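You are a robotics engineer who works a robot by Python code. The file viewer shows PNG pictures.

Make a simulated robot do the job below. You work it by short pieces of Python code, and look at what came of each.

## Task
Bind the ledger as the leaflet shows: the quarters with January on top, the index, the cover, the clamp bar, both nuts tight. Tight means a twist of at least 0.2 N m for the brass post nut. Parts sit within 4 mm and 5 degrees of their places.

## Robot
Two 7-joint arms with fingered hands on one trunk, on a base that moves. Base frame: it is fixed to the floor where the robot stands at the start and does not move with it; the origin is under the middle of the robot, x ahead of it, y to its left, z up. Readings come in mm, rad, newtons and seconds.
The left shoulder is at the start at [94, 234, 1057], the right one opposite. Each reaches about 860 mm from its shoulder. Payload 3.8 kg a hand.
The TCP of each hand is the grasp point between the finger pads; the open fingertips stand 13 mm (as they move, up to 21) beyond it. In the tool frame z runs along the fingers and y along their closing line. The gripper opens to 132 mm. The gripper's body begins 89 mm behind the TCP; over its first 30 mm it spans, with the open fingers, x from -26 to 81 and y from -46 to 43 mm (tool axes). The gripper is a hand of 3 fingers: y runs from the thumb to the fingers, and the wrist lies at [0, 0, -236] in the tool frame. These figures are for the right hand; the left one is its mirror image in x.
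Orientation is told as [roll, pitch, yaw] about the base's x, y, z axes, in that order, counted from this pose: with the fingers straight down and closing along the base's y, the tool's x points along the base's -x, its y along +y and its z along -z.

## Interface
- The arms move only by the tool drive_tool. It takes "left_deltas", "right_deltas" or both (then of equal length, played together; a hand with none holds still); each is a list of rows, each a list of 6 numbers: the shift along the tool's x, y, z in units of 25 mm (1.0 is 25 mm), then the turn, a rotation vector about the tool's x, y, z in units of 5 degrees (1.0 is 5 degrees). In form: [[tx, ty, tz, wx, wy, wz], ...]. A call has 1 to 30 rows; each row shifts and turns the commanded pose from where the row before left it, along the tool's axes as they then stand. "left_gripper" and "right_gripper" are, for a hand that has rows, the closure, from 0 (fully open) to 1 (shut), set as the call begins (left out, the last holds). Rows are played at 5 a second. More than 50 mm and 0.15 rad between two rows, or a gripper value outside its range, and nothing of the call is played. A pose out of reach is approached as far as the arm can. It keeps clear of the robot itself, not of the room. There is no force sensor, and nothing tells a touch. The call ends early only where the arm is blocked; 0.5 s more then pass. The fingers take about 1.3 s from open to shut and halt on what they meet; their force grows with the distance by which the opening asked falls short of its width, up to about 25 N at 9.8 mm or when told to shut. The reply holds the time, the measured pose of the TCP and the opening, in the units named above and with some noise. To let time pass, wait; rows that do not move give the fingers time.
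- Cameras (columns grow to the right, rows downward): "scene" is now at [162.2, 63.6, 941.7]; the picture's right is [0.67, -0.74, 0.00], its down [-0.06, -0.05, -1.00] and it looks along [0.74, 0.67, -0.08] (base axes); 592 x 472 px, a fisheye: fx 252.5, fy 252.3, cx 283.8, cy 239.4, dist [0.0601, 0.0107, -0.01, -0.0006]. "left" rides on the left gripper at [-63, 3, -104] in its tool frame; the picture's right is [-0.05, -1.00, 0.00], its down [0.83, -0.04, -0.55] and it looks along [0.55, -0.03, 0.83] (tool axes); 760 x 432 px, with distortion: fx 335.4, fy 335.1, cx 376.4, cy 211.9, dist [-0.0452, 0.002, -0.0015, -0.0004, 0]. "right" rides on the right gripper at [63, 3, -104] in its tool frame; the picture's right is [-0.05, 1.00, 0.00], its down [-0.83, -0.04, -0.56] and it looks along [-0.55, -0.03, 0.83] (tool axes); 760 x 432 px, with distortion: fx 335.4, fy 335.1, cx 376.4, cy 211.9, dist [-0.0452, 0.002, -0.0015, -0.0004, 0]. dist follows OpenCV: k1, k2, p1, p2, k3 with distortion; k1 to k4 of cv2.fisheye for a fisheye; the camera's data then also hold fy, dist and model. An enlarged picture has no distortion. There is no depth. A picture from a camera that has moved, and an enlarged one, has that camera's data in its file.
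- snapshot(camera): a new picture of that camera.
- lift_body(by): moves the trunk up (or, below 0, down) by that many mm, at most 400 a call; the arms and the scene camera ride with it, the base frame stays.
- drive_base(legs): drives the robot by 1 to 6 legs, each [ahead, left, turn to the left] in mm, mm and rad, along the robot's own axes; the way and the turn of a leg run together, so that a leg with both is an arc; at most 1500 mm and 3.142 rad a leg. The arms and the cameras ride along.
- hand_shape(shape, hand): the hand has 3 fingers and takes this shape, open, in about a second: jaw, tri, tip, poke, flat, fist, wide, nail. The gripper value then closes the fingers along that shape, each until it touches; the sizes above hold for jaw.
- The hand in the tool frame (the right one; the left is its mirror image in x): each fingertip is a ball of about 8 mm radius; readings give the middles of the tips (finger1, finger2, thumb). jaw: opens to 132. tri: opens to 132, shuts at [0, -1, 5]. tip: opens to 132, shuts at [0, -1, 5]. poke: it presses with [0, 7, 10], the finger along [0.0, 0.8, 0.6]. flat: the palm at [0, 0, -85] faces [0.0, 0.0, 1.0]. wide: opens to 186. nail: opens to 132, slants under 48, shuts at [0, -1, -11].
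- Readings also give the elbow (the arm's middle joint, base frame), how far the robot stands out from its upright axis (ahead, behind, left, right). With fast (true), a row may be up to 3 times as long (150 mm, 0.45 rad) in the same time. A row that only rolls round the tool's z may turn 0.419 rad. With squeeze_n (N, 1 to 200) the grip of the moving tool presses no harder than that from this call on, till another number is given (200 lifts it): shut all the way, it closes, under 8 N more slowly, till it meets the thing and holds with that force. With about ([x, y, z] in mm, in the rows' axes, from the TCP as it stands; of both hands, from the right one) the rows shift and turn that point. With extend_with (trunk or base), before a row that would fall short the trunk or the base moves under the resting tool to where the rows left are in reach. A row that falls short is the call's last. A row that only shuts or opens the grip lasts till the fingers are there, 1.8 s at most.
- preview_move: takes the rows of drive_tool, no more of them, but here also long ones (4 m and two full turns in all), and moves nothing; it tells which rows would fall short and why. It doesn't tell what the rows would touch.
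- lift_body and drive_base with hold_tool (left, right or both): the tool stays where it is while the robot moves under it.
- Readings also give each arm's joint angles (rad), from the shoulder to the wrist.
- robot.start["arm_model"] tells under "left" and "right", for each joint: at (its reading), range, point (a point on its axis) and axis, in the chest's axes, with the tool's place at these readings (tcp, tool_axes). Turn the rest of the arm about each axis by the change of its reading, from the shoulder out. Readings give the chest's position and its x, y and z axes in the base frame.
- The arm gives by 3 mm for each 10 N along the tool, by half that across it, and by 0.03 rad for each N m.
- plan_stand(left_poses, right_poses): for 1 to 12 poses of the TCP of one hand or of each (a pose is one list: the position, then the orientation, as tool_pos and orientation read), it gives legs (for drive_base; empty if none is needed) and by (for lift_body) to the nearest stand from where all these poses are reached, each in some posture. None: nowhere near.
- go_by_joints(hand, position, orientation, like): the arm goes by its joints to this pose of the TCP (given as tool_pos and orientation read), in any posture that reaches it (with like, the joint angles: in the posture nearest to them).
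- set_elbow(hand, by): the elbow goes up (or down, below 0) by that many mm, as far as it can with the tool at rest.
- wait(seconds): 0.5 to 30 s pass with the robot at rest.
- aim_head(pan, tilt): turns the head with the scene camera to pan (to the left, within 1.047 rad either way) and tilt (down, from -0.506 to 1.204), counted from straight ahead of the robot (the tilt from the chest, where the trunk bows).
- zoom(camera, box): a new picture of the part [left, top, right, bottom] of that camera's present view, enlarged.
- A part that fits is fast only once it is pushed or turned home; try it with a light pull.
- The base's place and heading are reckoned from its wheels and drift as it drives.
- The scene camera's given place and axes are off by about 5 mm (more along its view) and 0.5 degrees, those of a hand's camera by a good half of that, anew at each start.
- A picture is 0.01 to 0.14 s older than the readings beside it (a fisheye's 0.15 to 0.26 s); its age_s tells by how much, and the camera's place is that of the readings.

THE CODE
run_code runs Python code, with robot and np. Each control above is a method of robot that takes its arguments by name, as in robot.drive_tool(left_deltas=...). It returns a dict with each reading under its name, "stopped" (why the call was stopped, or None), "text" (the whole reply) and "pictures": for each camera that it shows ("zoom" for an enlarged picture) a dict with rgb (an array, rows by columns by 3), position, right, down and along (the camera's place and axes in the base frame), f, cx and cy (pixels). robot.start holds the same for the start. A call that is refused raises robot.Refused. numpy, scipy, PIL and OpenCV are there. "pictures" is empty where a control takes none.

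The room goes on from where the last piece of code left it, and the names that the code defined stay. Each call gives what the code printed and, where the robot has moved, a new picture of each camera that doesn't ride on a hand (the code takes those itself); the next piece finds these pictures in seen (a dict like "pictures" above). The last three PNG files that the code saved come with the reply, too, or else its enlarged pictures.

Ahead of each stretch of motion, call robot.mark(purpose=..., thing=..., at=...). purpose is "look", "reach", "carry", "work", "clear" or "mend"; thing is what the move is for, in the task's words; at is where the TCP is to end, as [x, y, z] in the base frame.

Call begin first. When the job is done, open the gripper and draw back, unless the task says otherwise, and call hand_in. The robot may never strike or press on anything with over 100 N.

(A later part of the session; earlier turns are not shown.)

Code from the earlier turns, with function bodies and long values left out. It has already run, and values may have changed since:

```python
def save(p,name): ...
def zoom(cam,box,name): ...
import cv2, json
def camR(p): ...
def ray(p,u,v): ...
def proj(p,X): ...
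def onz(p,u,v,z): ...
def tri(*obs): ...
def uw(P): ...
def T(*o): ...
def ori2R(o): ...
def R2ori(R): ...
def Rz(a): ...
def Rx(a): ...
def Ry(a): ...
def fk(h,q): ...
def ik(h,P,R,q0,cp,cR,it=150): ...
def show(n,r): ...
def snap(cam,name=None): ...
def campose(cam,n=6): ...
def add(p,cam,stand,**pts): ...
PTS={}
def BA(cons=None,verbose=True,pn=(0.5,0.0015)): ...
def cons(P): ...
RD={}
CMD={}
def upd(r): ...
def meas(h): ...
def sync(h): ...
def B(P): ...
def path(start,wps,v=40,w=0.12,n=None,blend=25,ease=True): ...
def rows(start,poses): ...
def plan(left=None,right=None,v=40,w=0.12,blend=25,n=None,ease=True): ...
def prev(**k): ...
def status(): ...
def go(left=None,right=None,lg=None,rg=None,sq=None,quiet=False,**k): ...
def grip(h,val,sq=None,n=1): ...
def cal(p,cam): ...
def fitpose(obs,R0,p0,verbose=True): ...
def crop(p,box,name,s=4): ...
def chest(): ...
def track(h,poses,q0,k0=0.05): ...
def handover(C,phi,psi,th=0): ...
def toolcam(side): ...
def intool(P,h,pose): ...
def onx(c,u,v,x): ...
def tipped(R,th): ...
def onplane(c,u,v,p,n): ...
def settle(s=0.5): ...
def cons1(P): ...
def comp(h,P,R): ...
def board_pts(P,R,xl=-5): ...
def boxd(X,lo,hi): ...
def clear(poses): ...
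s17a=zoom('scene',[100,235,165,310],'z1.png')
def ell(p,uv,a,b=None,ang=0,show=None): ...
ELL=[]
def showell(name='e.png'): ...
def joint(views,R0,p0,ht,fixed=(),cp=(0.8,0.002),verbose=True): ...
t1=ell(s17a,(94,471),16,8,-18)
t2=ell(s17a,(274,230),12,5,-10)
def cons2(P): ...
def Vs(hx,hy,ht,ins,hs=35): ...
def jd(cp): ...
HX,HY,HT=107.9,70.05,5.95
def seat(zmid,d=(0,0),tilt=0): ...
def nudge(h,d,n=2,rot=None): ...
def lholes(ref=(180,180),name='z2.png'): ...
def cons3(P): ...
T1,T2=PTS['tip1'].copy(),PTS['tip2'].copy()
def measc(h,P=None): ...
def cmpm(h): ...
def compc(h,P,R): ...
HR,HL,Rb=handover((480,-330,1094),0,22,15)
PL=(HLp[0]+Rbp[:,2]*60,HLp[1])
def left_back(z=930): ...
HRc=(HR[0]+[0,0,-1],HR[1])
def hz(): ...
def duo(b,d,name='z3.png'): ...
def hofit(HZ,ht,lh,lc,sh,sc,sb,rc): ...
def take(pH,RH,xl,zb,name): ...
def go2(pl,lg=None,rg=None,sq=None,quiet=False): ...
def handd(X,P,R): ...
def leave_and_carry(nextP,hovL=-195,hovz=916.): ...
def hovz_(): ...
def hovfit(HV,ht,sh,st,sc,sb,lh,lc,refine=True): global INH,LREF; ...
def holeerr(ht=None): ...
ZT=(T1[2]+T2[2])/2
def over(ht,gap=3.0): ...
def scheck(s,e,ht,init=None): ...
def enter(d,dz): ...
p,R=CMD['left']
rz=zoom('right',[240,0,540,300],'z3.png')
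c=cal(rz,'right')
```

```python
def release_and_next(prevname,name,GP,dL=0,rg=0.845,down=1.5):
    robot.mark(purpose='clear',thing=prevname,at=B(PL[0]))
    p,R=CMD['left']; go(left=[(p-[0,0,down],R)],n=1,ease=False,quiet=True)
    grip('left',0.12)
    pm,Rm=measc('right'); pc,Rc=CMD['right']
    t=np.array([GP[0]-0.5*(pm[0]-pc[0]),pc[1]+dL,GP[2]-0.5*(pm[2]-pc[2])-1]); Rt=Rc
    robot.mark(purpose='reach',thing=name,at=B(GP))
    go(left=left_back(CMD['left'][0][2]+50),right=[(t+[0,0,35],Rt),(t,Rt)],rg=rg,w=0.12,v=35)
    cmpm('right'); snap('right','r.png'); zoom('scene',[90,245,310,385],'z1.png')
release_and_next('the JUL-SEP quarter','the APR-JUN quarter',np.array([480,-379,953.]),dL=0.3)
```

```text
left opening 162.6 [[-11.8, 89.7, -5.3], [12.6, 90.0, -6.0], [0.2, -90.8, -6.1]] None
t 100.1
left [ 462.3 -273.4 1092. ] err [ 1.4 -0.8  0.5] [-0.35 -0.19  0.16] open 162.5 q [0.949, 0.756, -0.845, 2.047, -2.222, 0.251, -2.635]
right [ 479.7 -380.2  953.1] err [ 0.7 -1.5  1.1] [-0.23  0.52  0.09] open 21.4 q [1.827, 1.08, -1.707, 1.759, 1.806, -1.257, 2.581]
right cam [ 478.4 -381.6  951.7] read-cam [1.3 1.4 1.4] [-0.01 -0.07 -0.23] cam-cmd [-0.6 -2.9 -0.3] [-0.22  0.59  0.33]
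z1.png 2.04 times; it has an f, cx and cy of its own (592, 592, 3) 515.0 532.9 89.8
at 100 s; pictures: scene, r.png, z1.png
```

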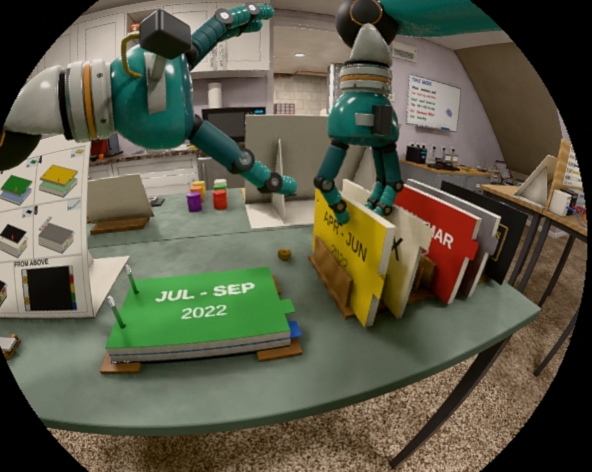

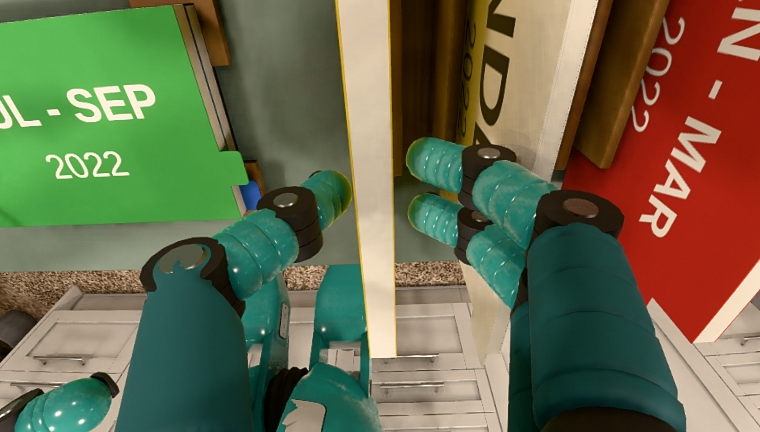

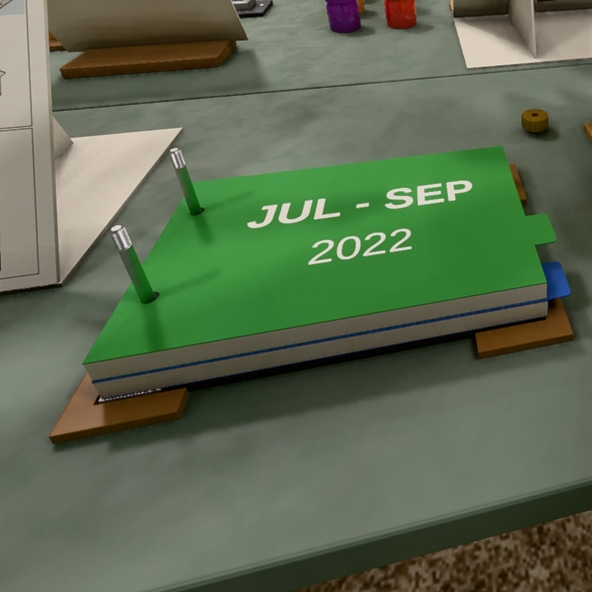

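```python
def fetch(name,th=13,top=192,sq=None):
    p0,R0_=CMD['right']; GT=tipped(R0_,-th)
    grip('right',1.0,sq=sq)
    if RD['right_opening']<1.0: print('nothing thick in the pinch?')
    robot.mark(purpose='carry',thing=name,at=B(HR[0]))
    a=path(CMD['right'],[(p0+[0,0,48],GT)],v=12,w=0.06,n=5,ease=False)
    a=path(CMD['right'],[(p0+[0,0,48],GT),(p0+[-14,0,top],GT),HRc],v=21,w=0.05,blend=20)
    print(robot.preview_move(right_deltas=rows(CMD['right'],a[:30]))['text'].split('\n')[0])
    go2({'right':a}); settle()
    H=hz(); save(H[0],'z1.png'); save(H[1],'z2.png'); duo(H[2],H[3]); return H
HZ=fetch('the APR-JUN quarter')
```

```text
right opening 9.0 [[11.6, 9.6, 4.9], [-11.8, 10.1, 4.6], [-0.5, -12.7, 2.7]] None
every row is in reach
t 105.9 rows 22
left [ 462.3 -273.5 1092. ] err [ 1.4 -1.   0.5] [-0.27 -0.09  0.29] open 162.5 q [0.949, 0.756, -0.841, 2.049, -2.224, 0.255, -2.634]
right [ 467.3 -335.1 1153.2] err [1.3 0.5 0.3] [-0.11 -0.03  0.07] open 8.9 q [2.098, 0.874, -1.545, 1.309, 2.162, -1.88, 2.107]
at 106 s; pictures: scene, z1.png, z2.png, z3.png
```

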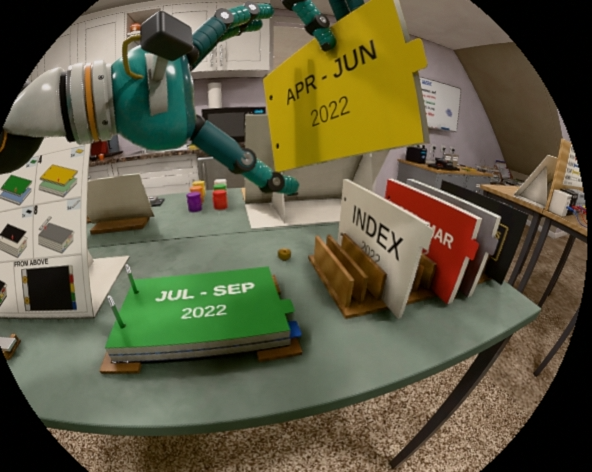

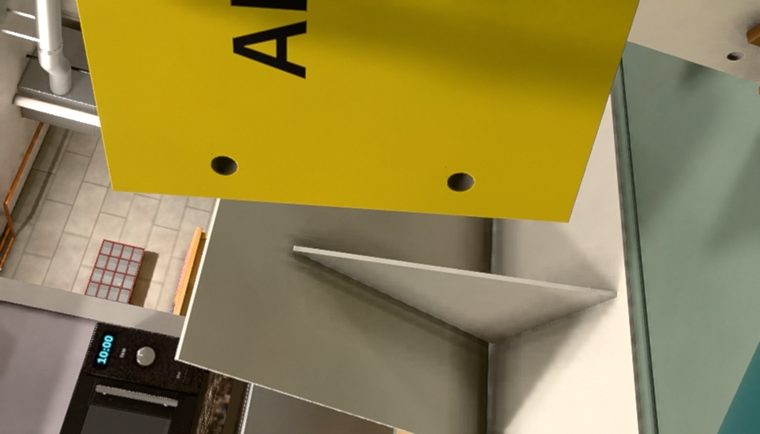

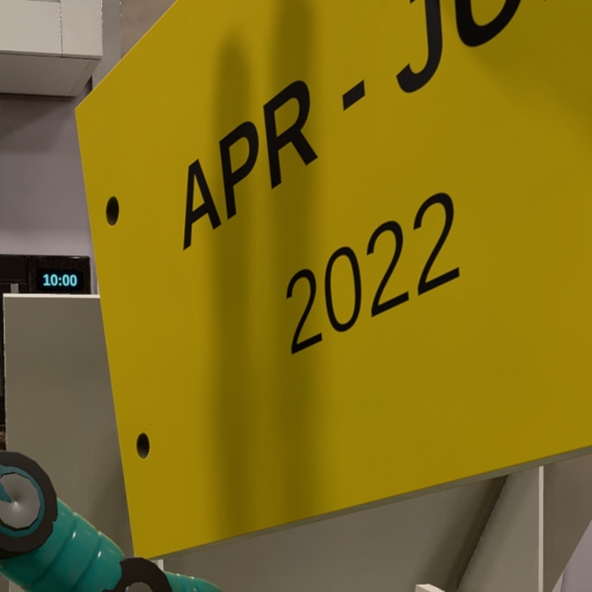

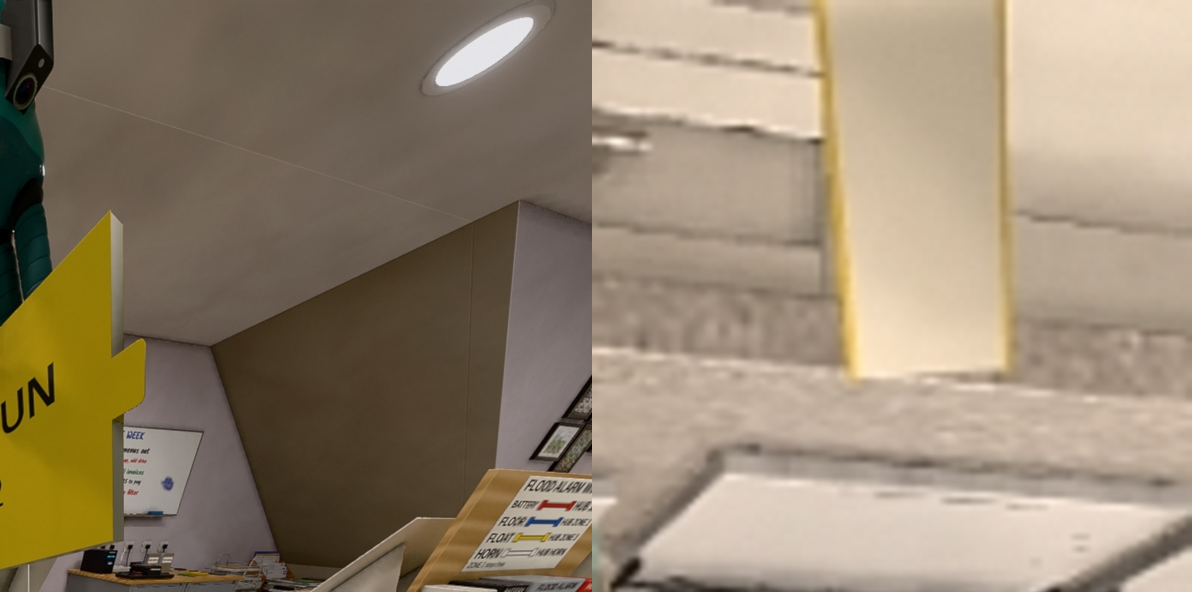

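```python
pH,RH=hofit(HZ,HT,[(224,165),(460.5,182)],[(113,190),(569,222)],[(112.5,211),(143,445.5)],[(75,110),(135,562)],[(111,210),(123,223),(112,541)],[(846,379),(1013,372)])
```

```text
res [ 0.7 -0.1  0.1 -0.2 -0.4 -0.1 -0.6  0.6  0.1  0.  -0.2  0.5  0.1 -0.9  0.2  0.1 -0.8 -0.5  0.   0.7  0.7 -0.1  0.8  0.4 -0.8 -0.2]
cam corr [ 0.3 -0.  -0.4  0.3 -0.1  0.   0.   0.  -0.2 -0.1  0.3  0.1 -0.3 -0.   0.6 -0.1  0.2 -0. ] sd [0.65 0.57 0.57 0.29 0.31 0.31]
[ 480.069 -326.763 1092.92 ] [-2.07  -0.025  1.503]
right tips in board [array([ 20.1,  49. , -11. ]), array([ 43.5,  48.7, -11.6]), array([32.3, 50.1, 11.3])]
at 106 s; pictures: none, as the robot has not moved
```

```python
GL=take(pH,RH,-5,-2,'the APR-JUN quarter')
grip('left',1.0); settle(); print(RD['left_opening'],RD['left_fingertips'])
snap('left','l.png'); snap('right','r.png'); _=zoom('scene',[250,90,390,220],'z1.png')
```

```text
left in board [-3.4 -0.5 -0.6] [0.1 0.1 0.4]
left opening 138.0 [[-11.9, 76.7, 2.7], [11.9, 77.7, 3.1], [0.2, -77.0, 3.1]] None
135.9 [[-11.9, 76.7, 2.7], [11.1, 76.3, 3.1], [0.2, -77.0, 3.1]]
z1.png 3.66 times; it has an f, cx and cy of its own (592, 592, 3) 923.7 137.2 651.4
at 110 s; pictures: scene, l.png, r.png, z1.png
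```

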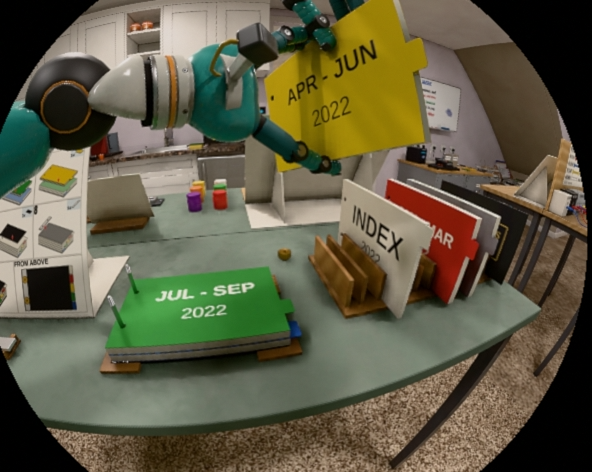

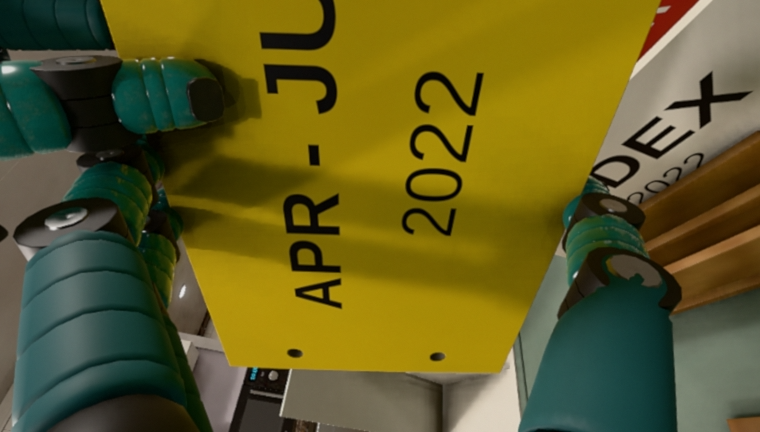

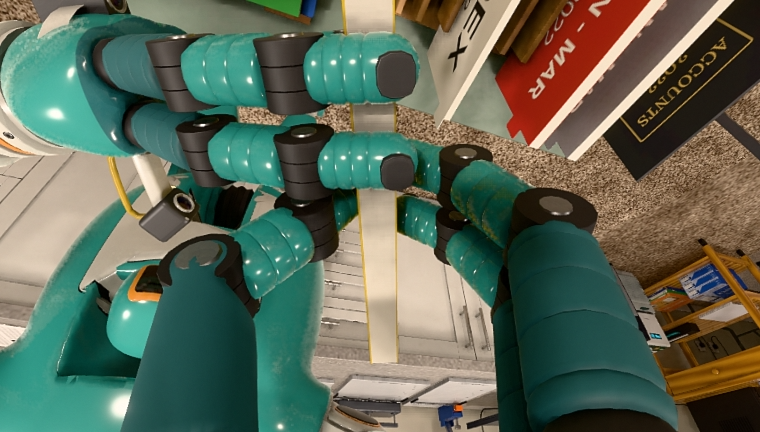

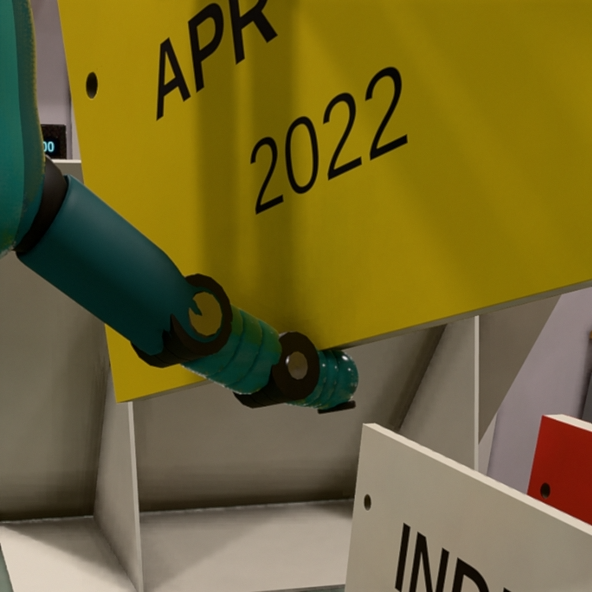

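```python
def pass_on(name,nextP,zfinal,hovL=-200,hovz=917,rg=0.8):
    robot.mark(purpose='clear',thing=name,at=B(nextP))
    a=snap('left'); grip('right',rg); b=snap('left')
    g=lambda P: cv2.cvtColor(np.asarray(P['rgb']).astype(np.uint8),cv2.COLOR_RGB2GRAY).astype(np.float32)[60:380,260:490]
    sh,_=cv2.phaseCorrelate(g(a),g(b)); print('shift in left view',np.round(sh,1),RD['left_opening'])
    if np.hypot(*sh)>5: save(b,'l.png'); print('moved: stop'); return None
    pl=leave_and_carry(nextP,hovL,hovz)
    robot.mark(purpose='carry',thing=name,at=B([470.5,-158,zfinal]))
    go2(pl); settle(); return hovz_()
HV=pass_on('the APR-JUN quarter',[480,-528,1004],858)
```

```text
right opening 26.8 [[12.0, 20.4, 5.1], [-12.1, 21.7, 5.2], [0.0, -21.6, 4.6]] None
shift in left view [1.1 0. ] 135.8
30 [ 23.347  26.945 907.    344.771] [0, 1, 14, 12, 11, 19, 36, 53, 76, 96, 108, 111, 113, 116, 119, 123, 126, 129, 133, 138, 144, 151, 160, 168, 173, 172, 166, 161, 157, 155]
every row is in reach
t 118.4 rows 30
left [ 471.5 -200.4  918.2] err [ 1.  -0.4  1.2] [-0.06 -0.4   0.28] open 134.5 q [1.429, 0.412, -1.03, 1.454, -1.855, 1.731, -1.92]
right [ 479.4 -529.1 1005.6] err [-0.6 -1.1  1.6] [-0.34  0.29  0.15] open 26.8 q [1.812, 1.424, -1.66, 1.724, 1.85, -1.395, 2.222]
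at 119 s; pictures: scene, z1.png, z2.png, z3.png
```

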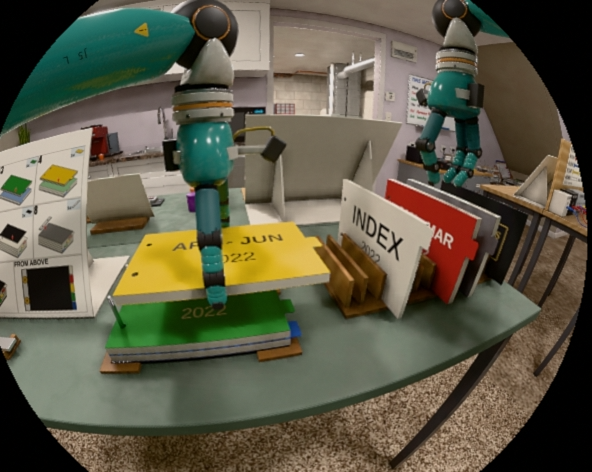

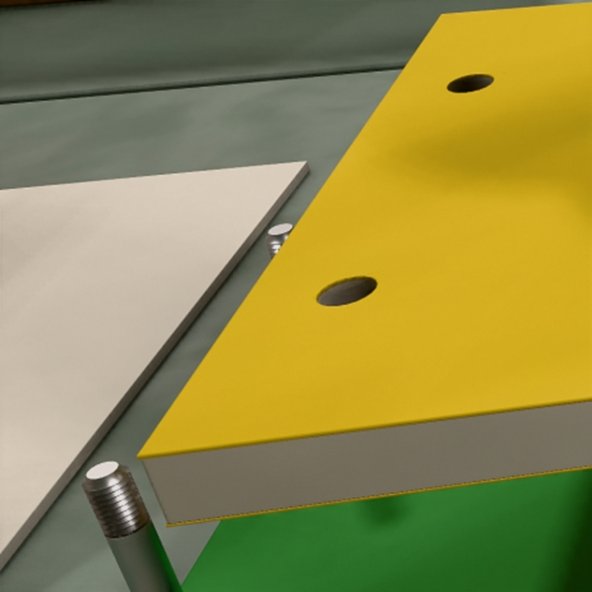

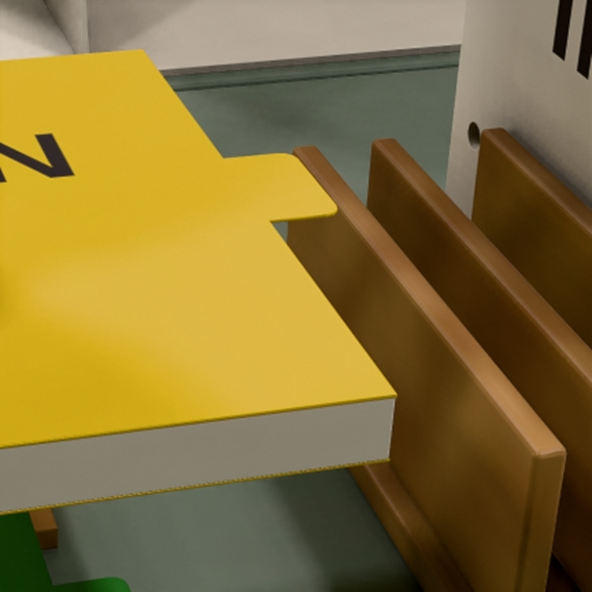

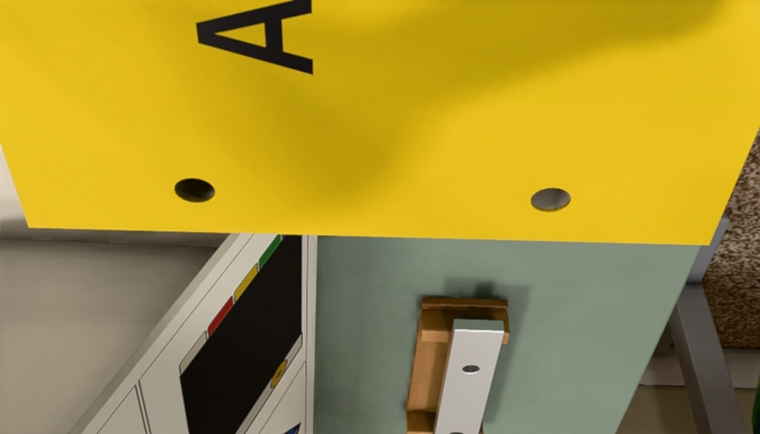

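```python
def corner(p,uv,w=7):
    g=cv2.cvtColor(np.asarray(p['rgb']).astype(np.uint8),cv2.COLOR_RGB2GRAY); c=cv2.cornerSubPix(g,np.array([[uv]],np.float32),(w,w),(-1,-1),(3,40,0.01))[0,0]; return (float(c[0]),float(c[1]))
c17=cal(s17a,'scene'); lc17=corner(s17a,(305,161)); LEAF=onz(c17,*lc17,823); print(lc17,LEAF)
print('first tips',onz(c17,*t1,ZT),onz(c17,*t2,ZT),T1,T2)
TOFF=((T1-onz(c17,*t1,ZT))+(T2-onz(c17,*t2,ZT)))/2
def newtips(a,st,leaf):
    global T1,T2
    c=cal(a,'scene'); lc=corner(a,leaf); d=proj(c,LEAF)[0]-lc; print('leaf resid',d.round(1))
    s=[ell(a,st[0],16,8,-18),ell(a,st[1],12,5,-10) if st[1] else None]; ELL.clear()
    n1=onz(c,*(np.array(s[0])+0.7*d),ZT)+TOFF
    n2=onz(c,*(np.array(s[1])+0.7*d),ZT)+TOFF if st[1] else n1+(T2-T1)
    m=(n1+n2)/2; u=(n2-n1)/np.linalg.norm(n2-n1); print('tips',n1.round(2),n2.round(2),'moved',(m-(T1+T2)/2).round(2)); T1,T2=m-35*u,m+35*u
newtips(HV[0],[(102,470),(280,230)],(306,161))
hovfit(HV,HT,[(470,83),(347,291)],[(102,470),(280,230)],[(441,15),(137,457),(168,527)],[(143,50),(388,462)],[(195,190),(550,199)],[(28,227),(709,246)])
```

```text
(306.65435791015625, 160.23330688476562) [682.46    4.889 823.   ]
first tips [436.105 -69.095 898.319] [506.206 -69.067 898.319] [435.361 -69.861 898.327] [505.346 -69.858 898.311]
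leaf resid [ 0.3 -0.2]
tips [435.32 -70.93 898.32] [505.35 -71.   898.32] moved [-0.02 -1.11  0.  ]
res [ 0.1  0.3 -0.   0.2 -0.   0.5  0.1 -0.6  0.6 -0.6  0.3 -0.3 -0.8 -0.3 -0.5 -0.1  0.1 -0.  -0.2 -0.   0.   0.4  0.1  0.2  0.4 -1.1]
cam corr [-0.3 -0.2 -0.5 -0.1  0.1 -0.5 -0.  -0.3  0.8  0.1 -0.2  0.3] sd [0.4  0.24 0.34 0.2  0.15 0.16]
[ 471.977 -205.117  918.069] [ 0.703 -0.137  0.899]
in hand [-5.531 -0.143  0.087] [ 0.24   0.62  -0.558]
holes-tips [  0.182 -40.681  14.864] [  0.174 -39.512  15.039]
at 119 s; pictures: e.png
```

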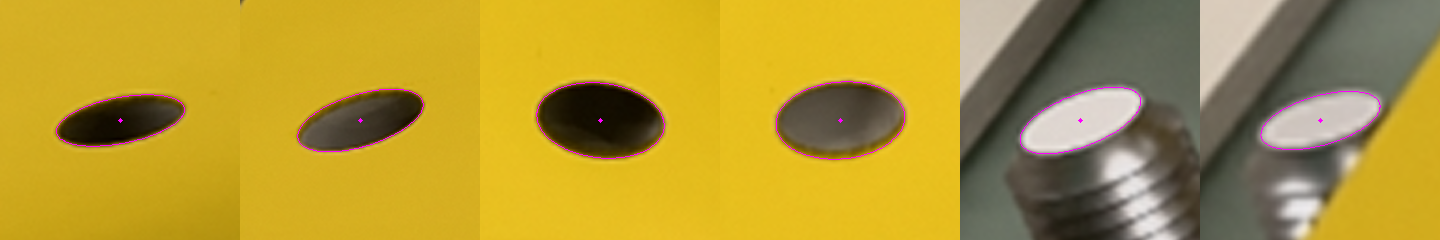

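```python
def over(ht,gap=3.0):
    pm,Rm=measc('left',HV[2]); pc,Rc=CMD['left']
    def tg(z):
        P,R=seat(z); return (P-(pm-pc),(Rc@Rm.T)@R)
    go(left=[tg(ZT+ht+gap+5),tg(ZT+ht+gap)],v=12,blend=8,quiet=True); settle(); e=holeerr(ht)
    s=robot.zoom(camera='scene',box=[80,245,145,345])['pictures']['zoom']; save(s,'z1.png')
    c=cal(s,'scene'); print('leaf pred',proj(c,LEAF).round(1),'pred holes',proj(c,[T+e+[0,0,2*ht] for T in(T1,T2)]).round(1).tolist())
    return e,s
def blendest(e,s,ht,ob,gap=3.0):
    c=cal(s,'scene'); ob=[ell(s,ob[0],24,11,-14),ell(s,ob[1],18,7,-10)]; showell()
    prior=0.55*e+0.45*np.array([0,0,gap]); ds=[]
    for T_,uv in zip((T1,T2),ob):
        o,d=ray(c,*uv); X=T_+prior+[0,0,2*ht]; ds.append(o+d*((X-o)@d)-X)
    est=prior+0.85*np.mean(ds,0); print('prior',prior.round(2),'onto rays',np.round(ds,2).tolist(),'estimate',est.round(2)); return est
e,s=over(HT)
```

```text
hole-post [-0.8  -0.61  4.46] [-0.8  -0.63  4.01] tilt [ 0.46  0.36 -0.07]
leaf pred [[458.8  54.9]] pred holes [[287.6, 220.3], [424.3, 54.1]]
at 121 s; pictures: scene, z1.png
```

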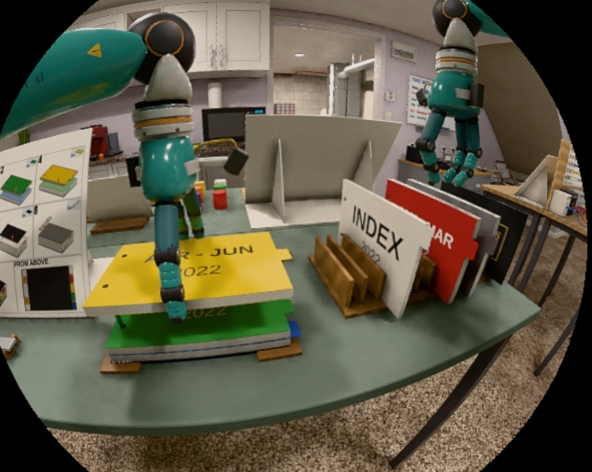

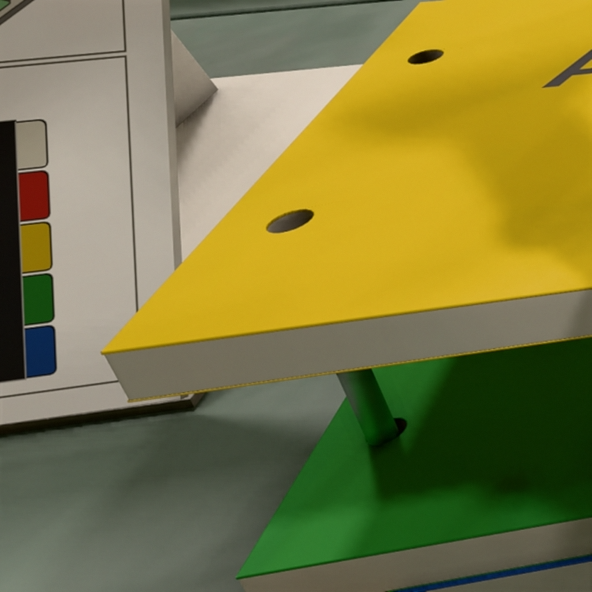

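```python
est=blendest(e,s,HT,[(290,221),(425.5,56.5)])
if np.hypot(*est[:2])<2.5: e,l,s=enter(-est[:2],-est[2]-6)
```

```text
prior [-0.44 -0.34  3.68] onto rays [[0.17, -0.21, 0.05], [-0.06, -0.17, -0.28]] estimate [-0.39 -0.5   3.58]
hole-post [ 1.02 -1.26 -6.06] [ 1.02 -1.27 -6.46] tilt [ 0.35  0.33 -0.07]
free holes were at [[194.2, 190.0], [550.2, 199.4]]
at 123 s; pictures: scene, e.png, z2.png, z1.png
```

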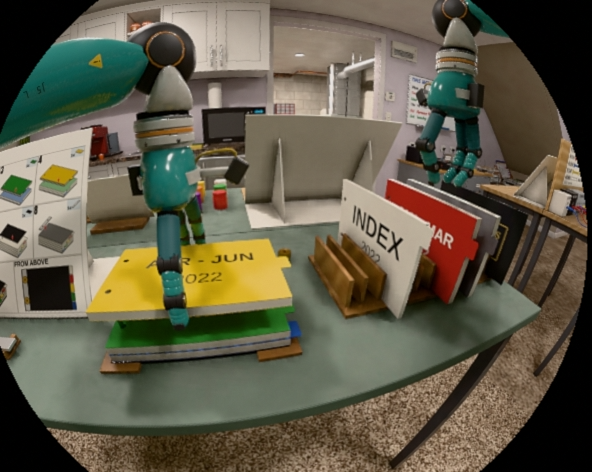

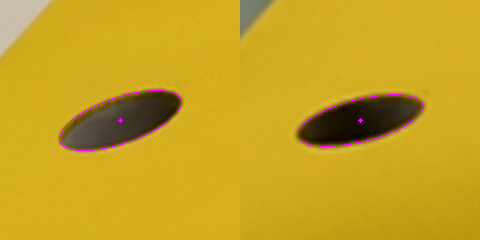

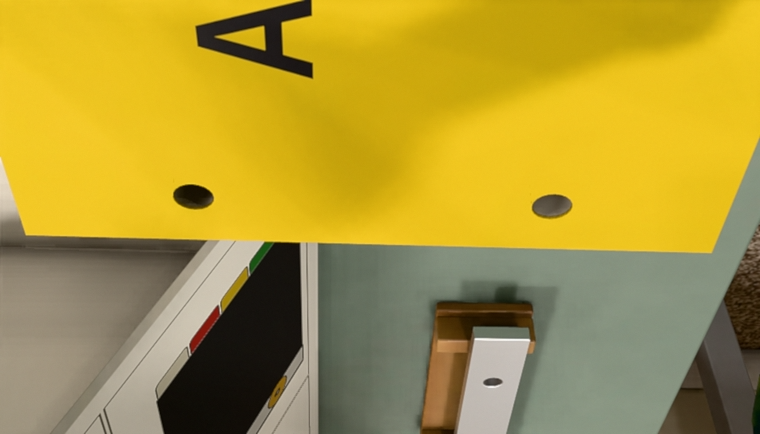

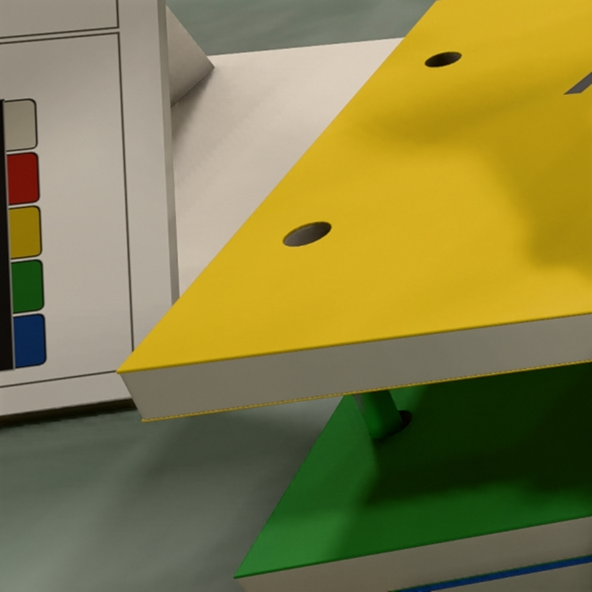

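```python
nudge('left',[-0.2,0.9,-16],n=3); holeerr(); l=lholes()
```

```text
hole-post [  0.14   1.05 -22.79] [  0.14   1.07 -23.28] tilt [ 0.36  0.4  -0.05]
at 124 s; pictures: scene, z2.png
```

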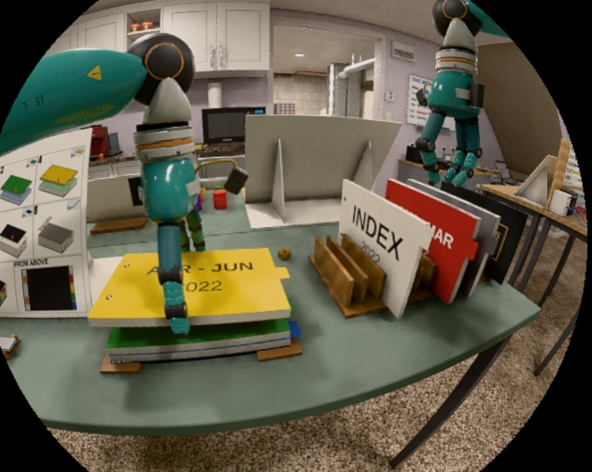

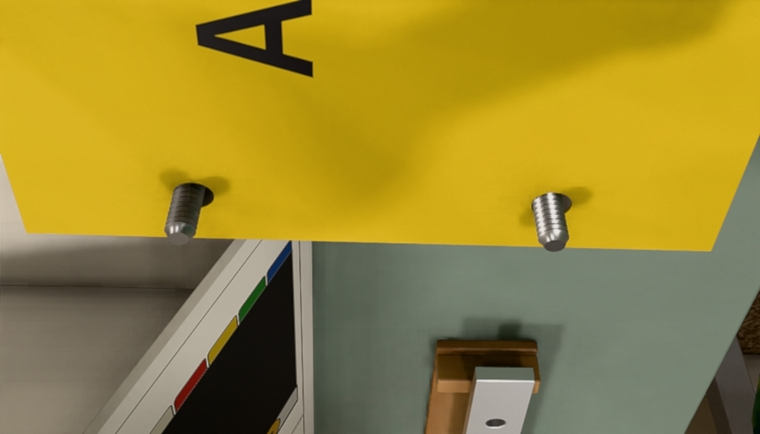

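```python
p,R=CMD['left']; go(left=[(p+[0.6,0,-25],R)],v=8,quiet=True); holeerr(); l=lholes()
s=zoom('scene',[90,245,310,385],'z1.png')
rz=zoom('right',[240,0,540,300],'z3.png'); cmpm('right')
```

```text
hole-post [  0.19   1.33 -46.75] [  0.2    1.32 -46.92] tilt [ 0.32  0.13 -0.07]
z1.png 2.04 times; it has an f, cx and cy of its own (592, 592, 3) 515.0 532.9 89.8
z3.png 1.41 times; it has an f, cx and cy of its own (434, 760, 3) 473.6 359.6 307.5
right cam [ 479.6 -529.8 1005.1] read-cam [-0.4  0.6  0.5] [-0.04 -0.06 -0.09] cam-cmd [-0.4 -1.8  1.1] [-0.31  0.35  0.24]
at 125 s; pictures: scene, z2.png, z1.png, z3.png
```

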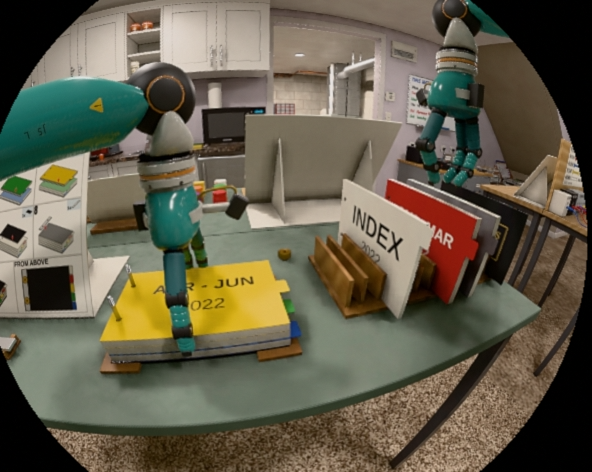

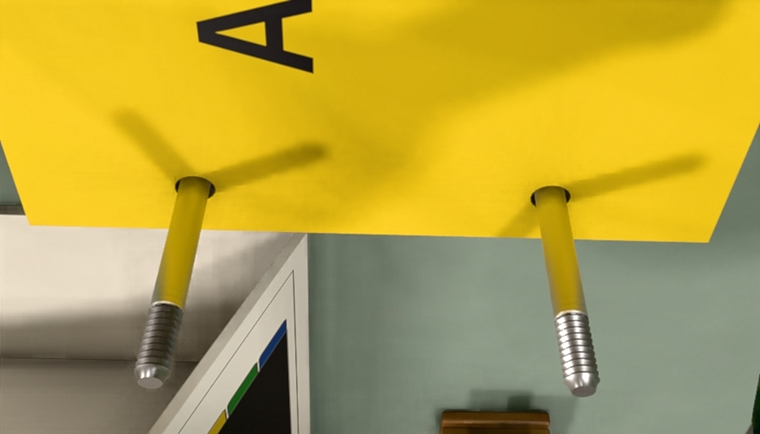

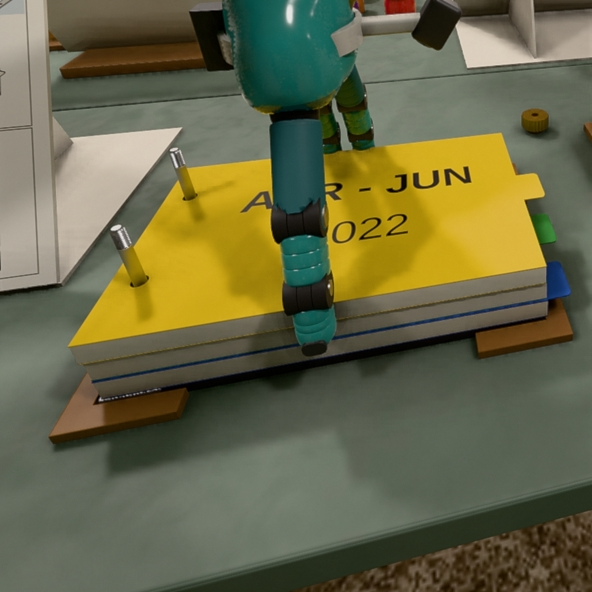

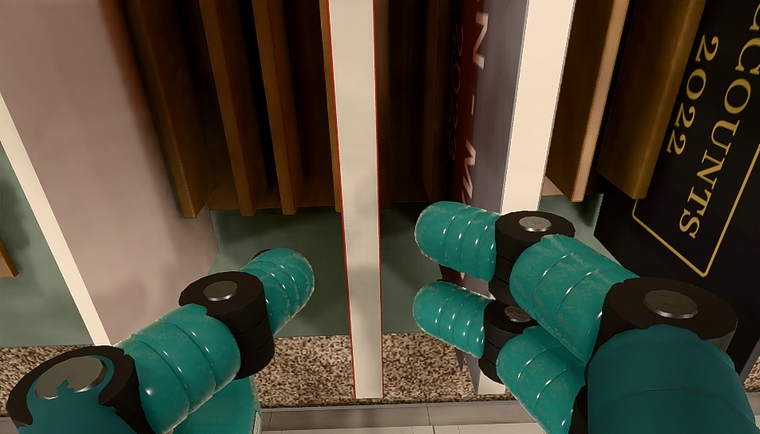

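```python
release_and_next('the APR-JUN quarter','the JAN-MAR quarter',np.array([480,-527,953.]),dL=2.2,down=0.3)
```

```text
left opening 165.3 [[-11.7, 89.7, -4.8], [11.3, 89.9, -4.9], [0.2, -91.5, -6.1]] None
t 131.7
left [ 463.7 -272.4 1093.2] err [2.8 0.2 1.7] [-0.34 -0.37  0.23] open 165.9 q [0.948, 0.757, -0.838, 2.044, -2.187, 0.251, -2.67]
right [ 478.6 -525.3  952.7] err [-1.7  0.5  1.1] [-0.34  0.29  0.26] open 19.0 q [1.737, 1.393, -1.705, 1.745, 1.794, -1.274, 2.248]
right cam [ 477.3 -525.8  954.1] read-cam [ 1.2  0.4 -1.4] [-0.04  0.03  0.03] cam-cmd [-2.9  0.   2.5] [-0.3   0.26  0.24]
z1.png 2.04 times; it has an f, cx and cy of its own (592, 592, 3) 515.0 532.9 89.8
at 132 s; pictures: scene, r.png, z1.png
```

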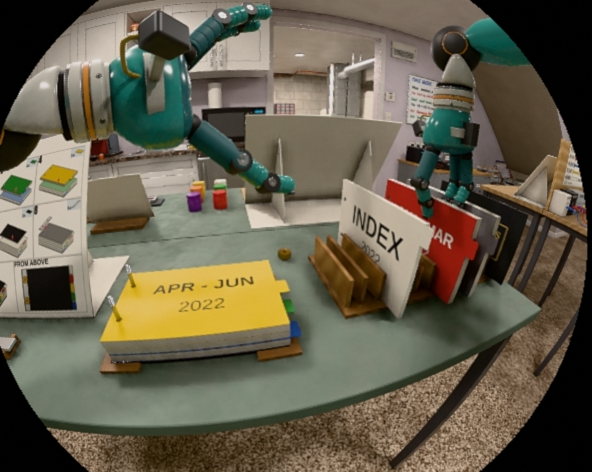

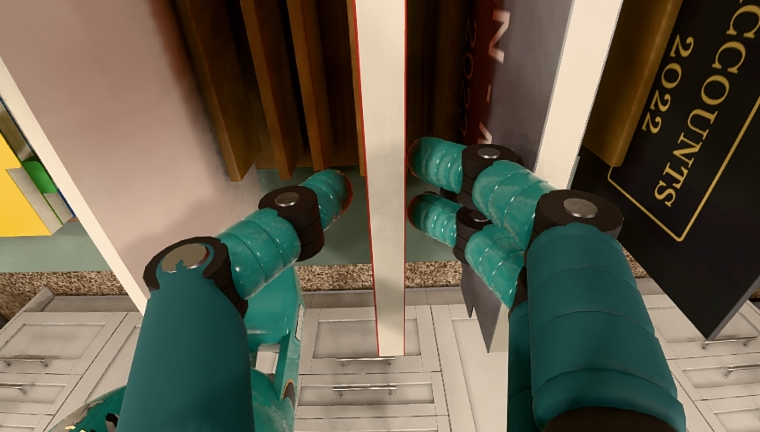

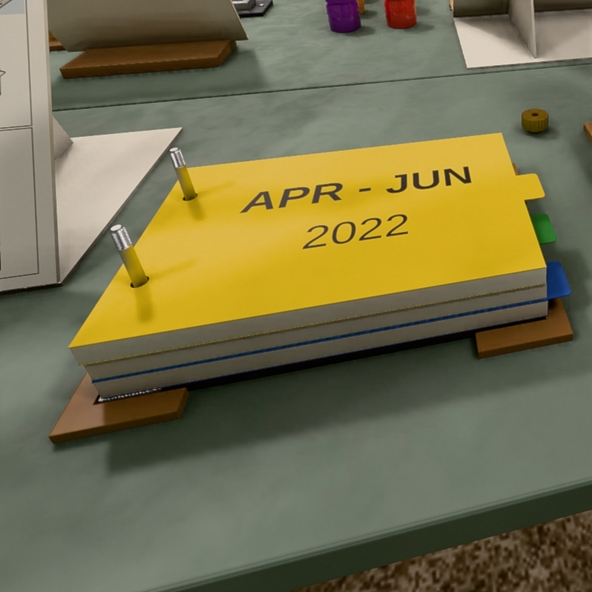

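```python
p,R=CMD['right']; go(right=[(p+[0.8,-1.8,-0.5],R)],n=1,ease=False,rg=1.0,quiet=True)
HZ=fetch('the JAN-MAR quarter')
```

```text
right opening 7.4 [[11.5, 10.2, 4.4], [-12.0, 10.9, 5.0], [0.1, -12.0, 4.7]] None
every row is in reach
t 139.0 rows 23
left [ 463.7 -270.6 1092.8] err [2.8 2.  1.3] [-0.18 -0.18  0.22] open 165.9 q [0.955, 0.766, -0.85, 2.042, -2.204, 0.239, -2.646]
right [ 467.  -336.1 1152.4] err [ 0.9 -0.5 -0.5] [-0.03  0.06 -0.14] open 7.5 q [2.089, 0.878, -1.539, 1.316, 2.159, -1.881, 2.114]
at 140 s; pictures: scene, z1.png, z2.png, z3.png
```

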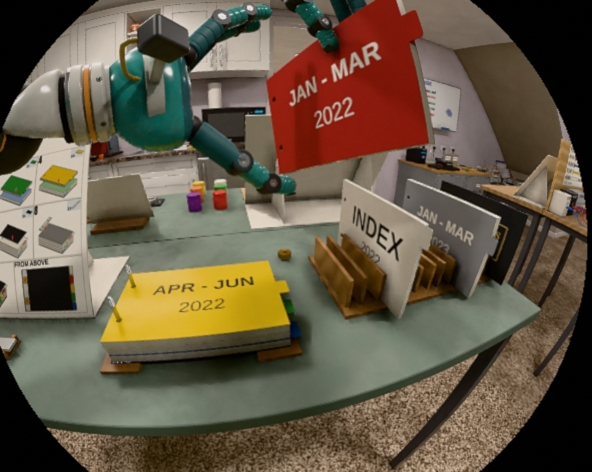

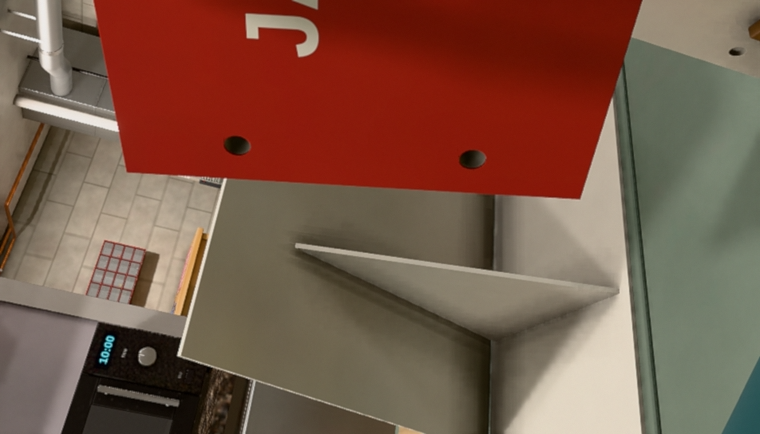

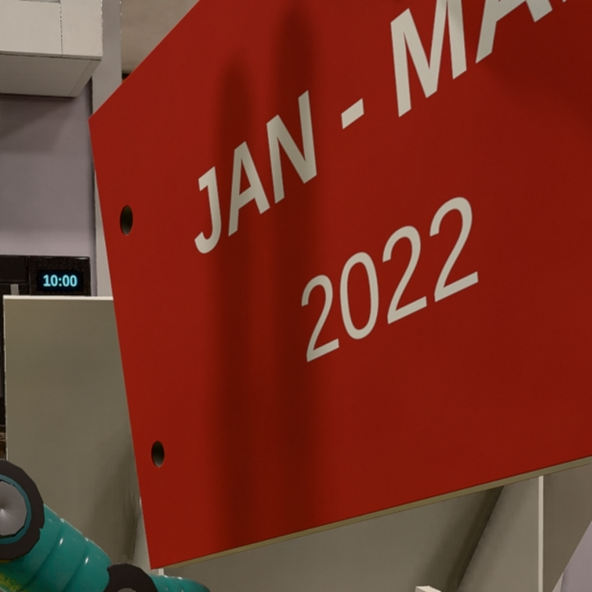

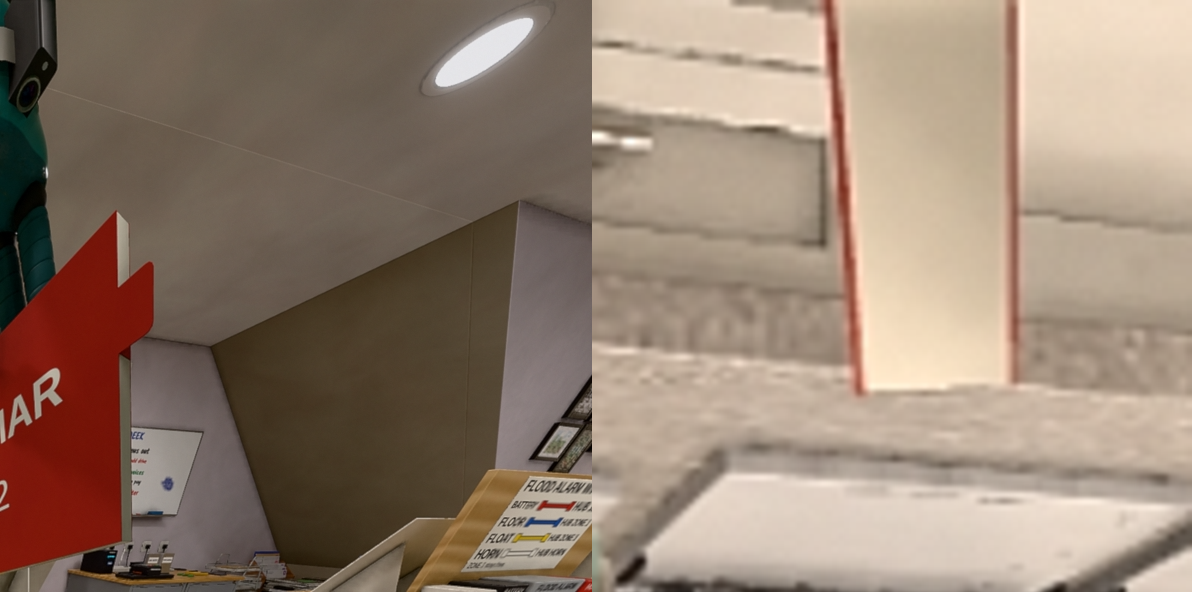

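```python
pH,RH=hofit(HZ,HT,[(237,145),(472.5,159)],[(127,172),(580,199)],[(126,220),(158,454)],[(89,120),(150,569)],[(116,210),(128,223),(122,542)],[(855,395),(1018,385)])
pr,Rr=measc('right'); xt=(RH.T@(pr+Rr@np.array(RD['right_fingertips'][2])-pH))[0]
GL=take(pH,RH,xt-37.5,-2,'the JAN-MAR quarter')
grip('left',1.0); settle(); print(RD['left_opening'],RD['left_fingertips'])
snap('left','l.png'); snap('right','r.png'); _=zoom('scene',[250,90,390,220],'z1.png')
```

```text
res [ 0.4  0.2 -0.3  0.1 -0.4 -0.2  0.1 -0.1  0.3  0.4 -0.1  0.1 -0.7 -0.6  0.6  0.7 -0.1 -0.4  0.8  0.5 -0.9 -0.7  0.2 -0.1 -0.2  0.2]
cam corr [ 0.2  0.3  0.4 -0.  -0.3  0.2 -0.2 -0.3 -0.4  0.1  0.5 -0.3 -0.1 -0.   0.  -0.   0.  -0. ] sd [0.65 0.57 0.56 0.29 0.32 0.32]
[ 477.891 -330.705 1091.937] [-1.851 -0.53   2.134]
right tips in board [array([ 19.9,  49.9, -10.5]), array([ 43.4,  48.5, -11.4]), array([31.5, 48.4, 11.6])]
left in board [-3.9  0.7 -3.6] [ 0.1 -0.   0. ]
left opening 134.5 [[-11.8, 76.3, 3.3], [11.7, 75.7, 3.9], [0.8, -78.1, 2.1]] None
134.4 [[-11.8, 76.3, 3.3], [11.7, 75.7, 3.9], [0.8, -78.1, 2.1]]
z1.png 3.66 times; it has an f, cx and cy of its own (592, 592, 3) 923.7 137.2 651.4
at 144 s; pictures: scene, l.png, r.png, z1.png
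```

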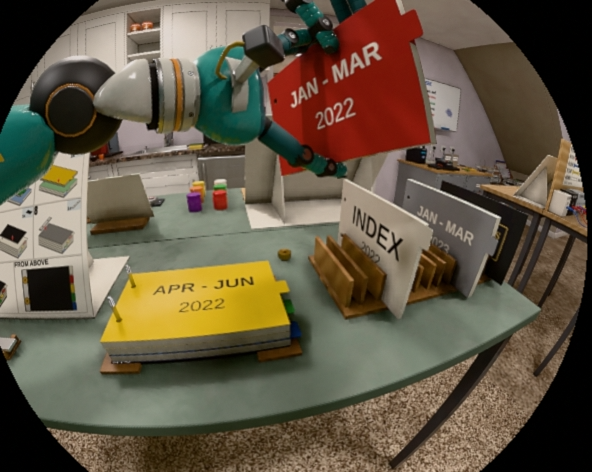

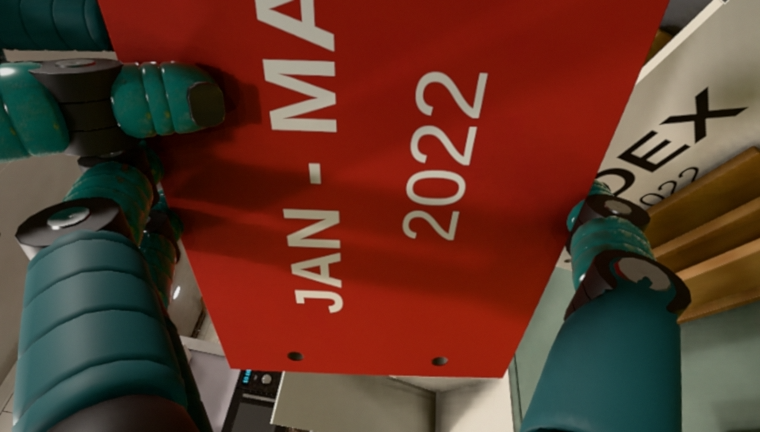

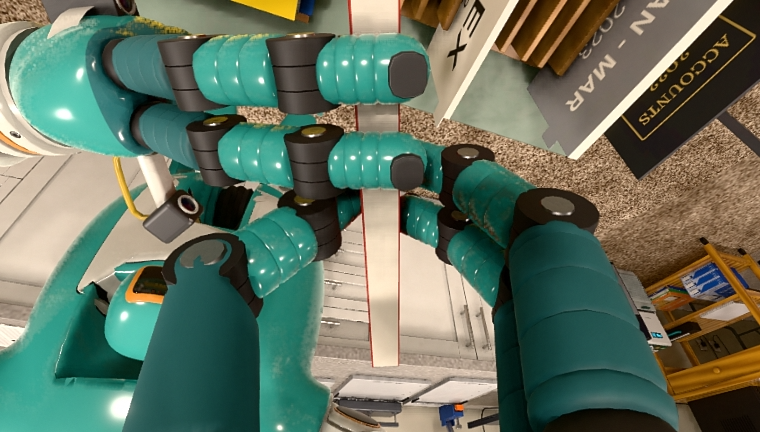

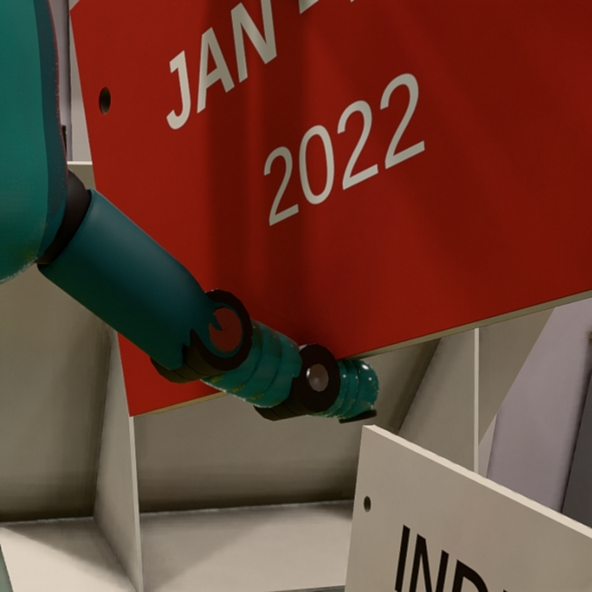

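```python
HV=pass_on('the JAN-MAR quarter',[480,-428,1004],868,hovL=-203,hovz=914,rg=0.82)
```

```text
right opening 24.7 [[11.6, 19.5, 4.7], [-12.1, 20.4, 4.8], [0.8, -20.0, 4.6]] None
shift in left view [3.2 0.4] 127.8
28 [ 21.381  28.571 904.    342.291] [0, 1, 13, 11, 11, 13, 29, 42, 47, 46, 44, 42, 41, 41, 42, 43, 43, 46, 50, 56, 64, 73, 82, 90, 95, 91, 83, 80]
every row is in reach
t 151.4 rows 28
left [ 472.7 -205.   916.5] err [ 2.2 -2.   2.5] [-0.17 -0.4   0.16] open 127.7 q [1.405, 0.384, -1.0, 1.435, -1.892, 1.751, -1.936]
right [ 479.8 -429.9 1004.6] err [-0.2 -1.9  0.6] [-0.23  0.4  -0.19] open 24.7 q [1.885, 1.225, -1.681, 1.766, 1.869, -1.354, 2.466]
at 152 s; pictures: scene, z1.png, z2.png, z3.png
```

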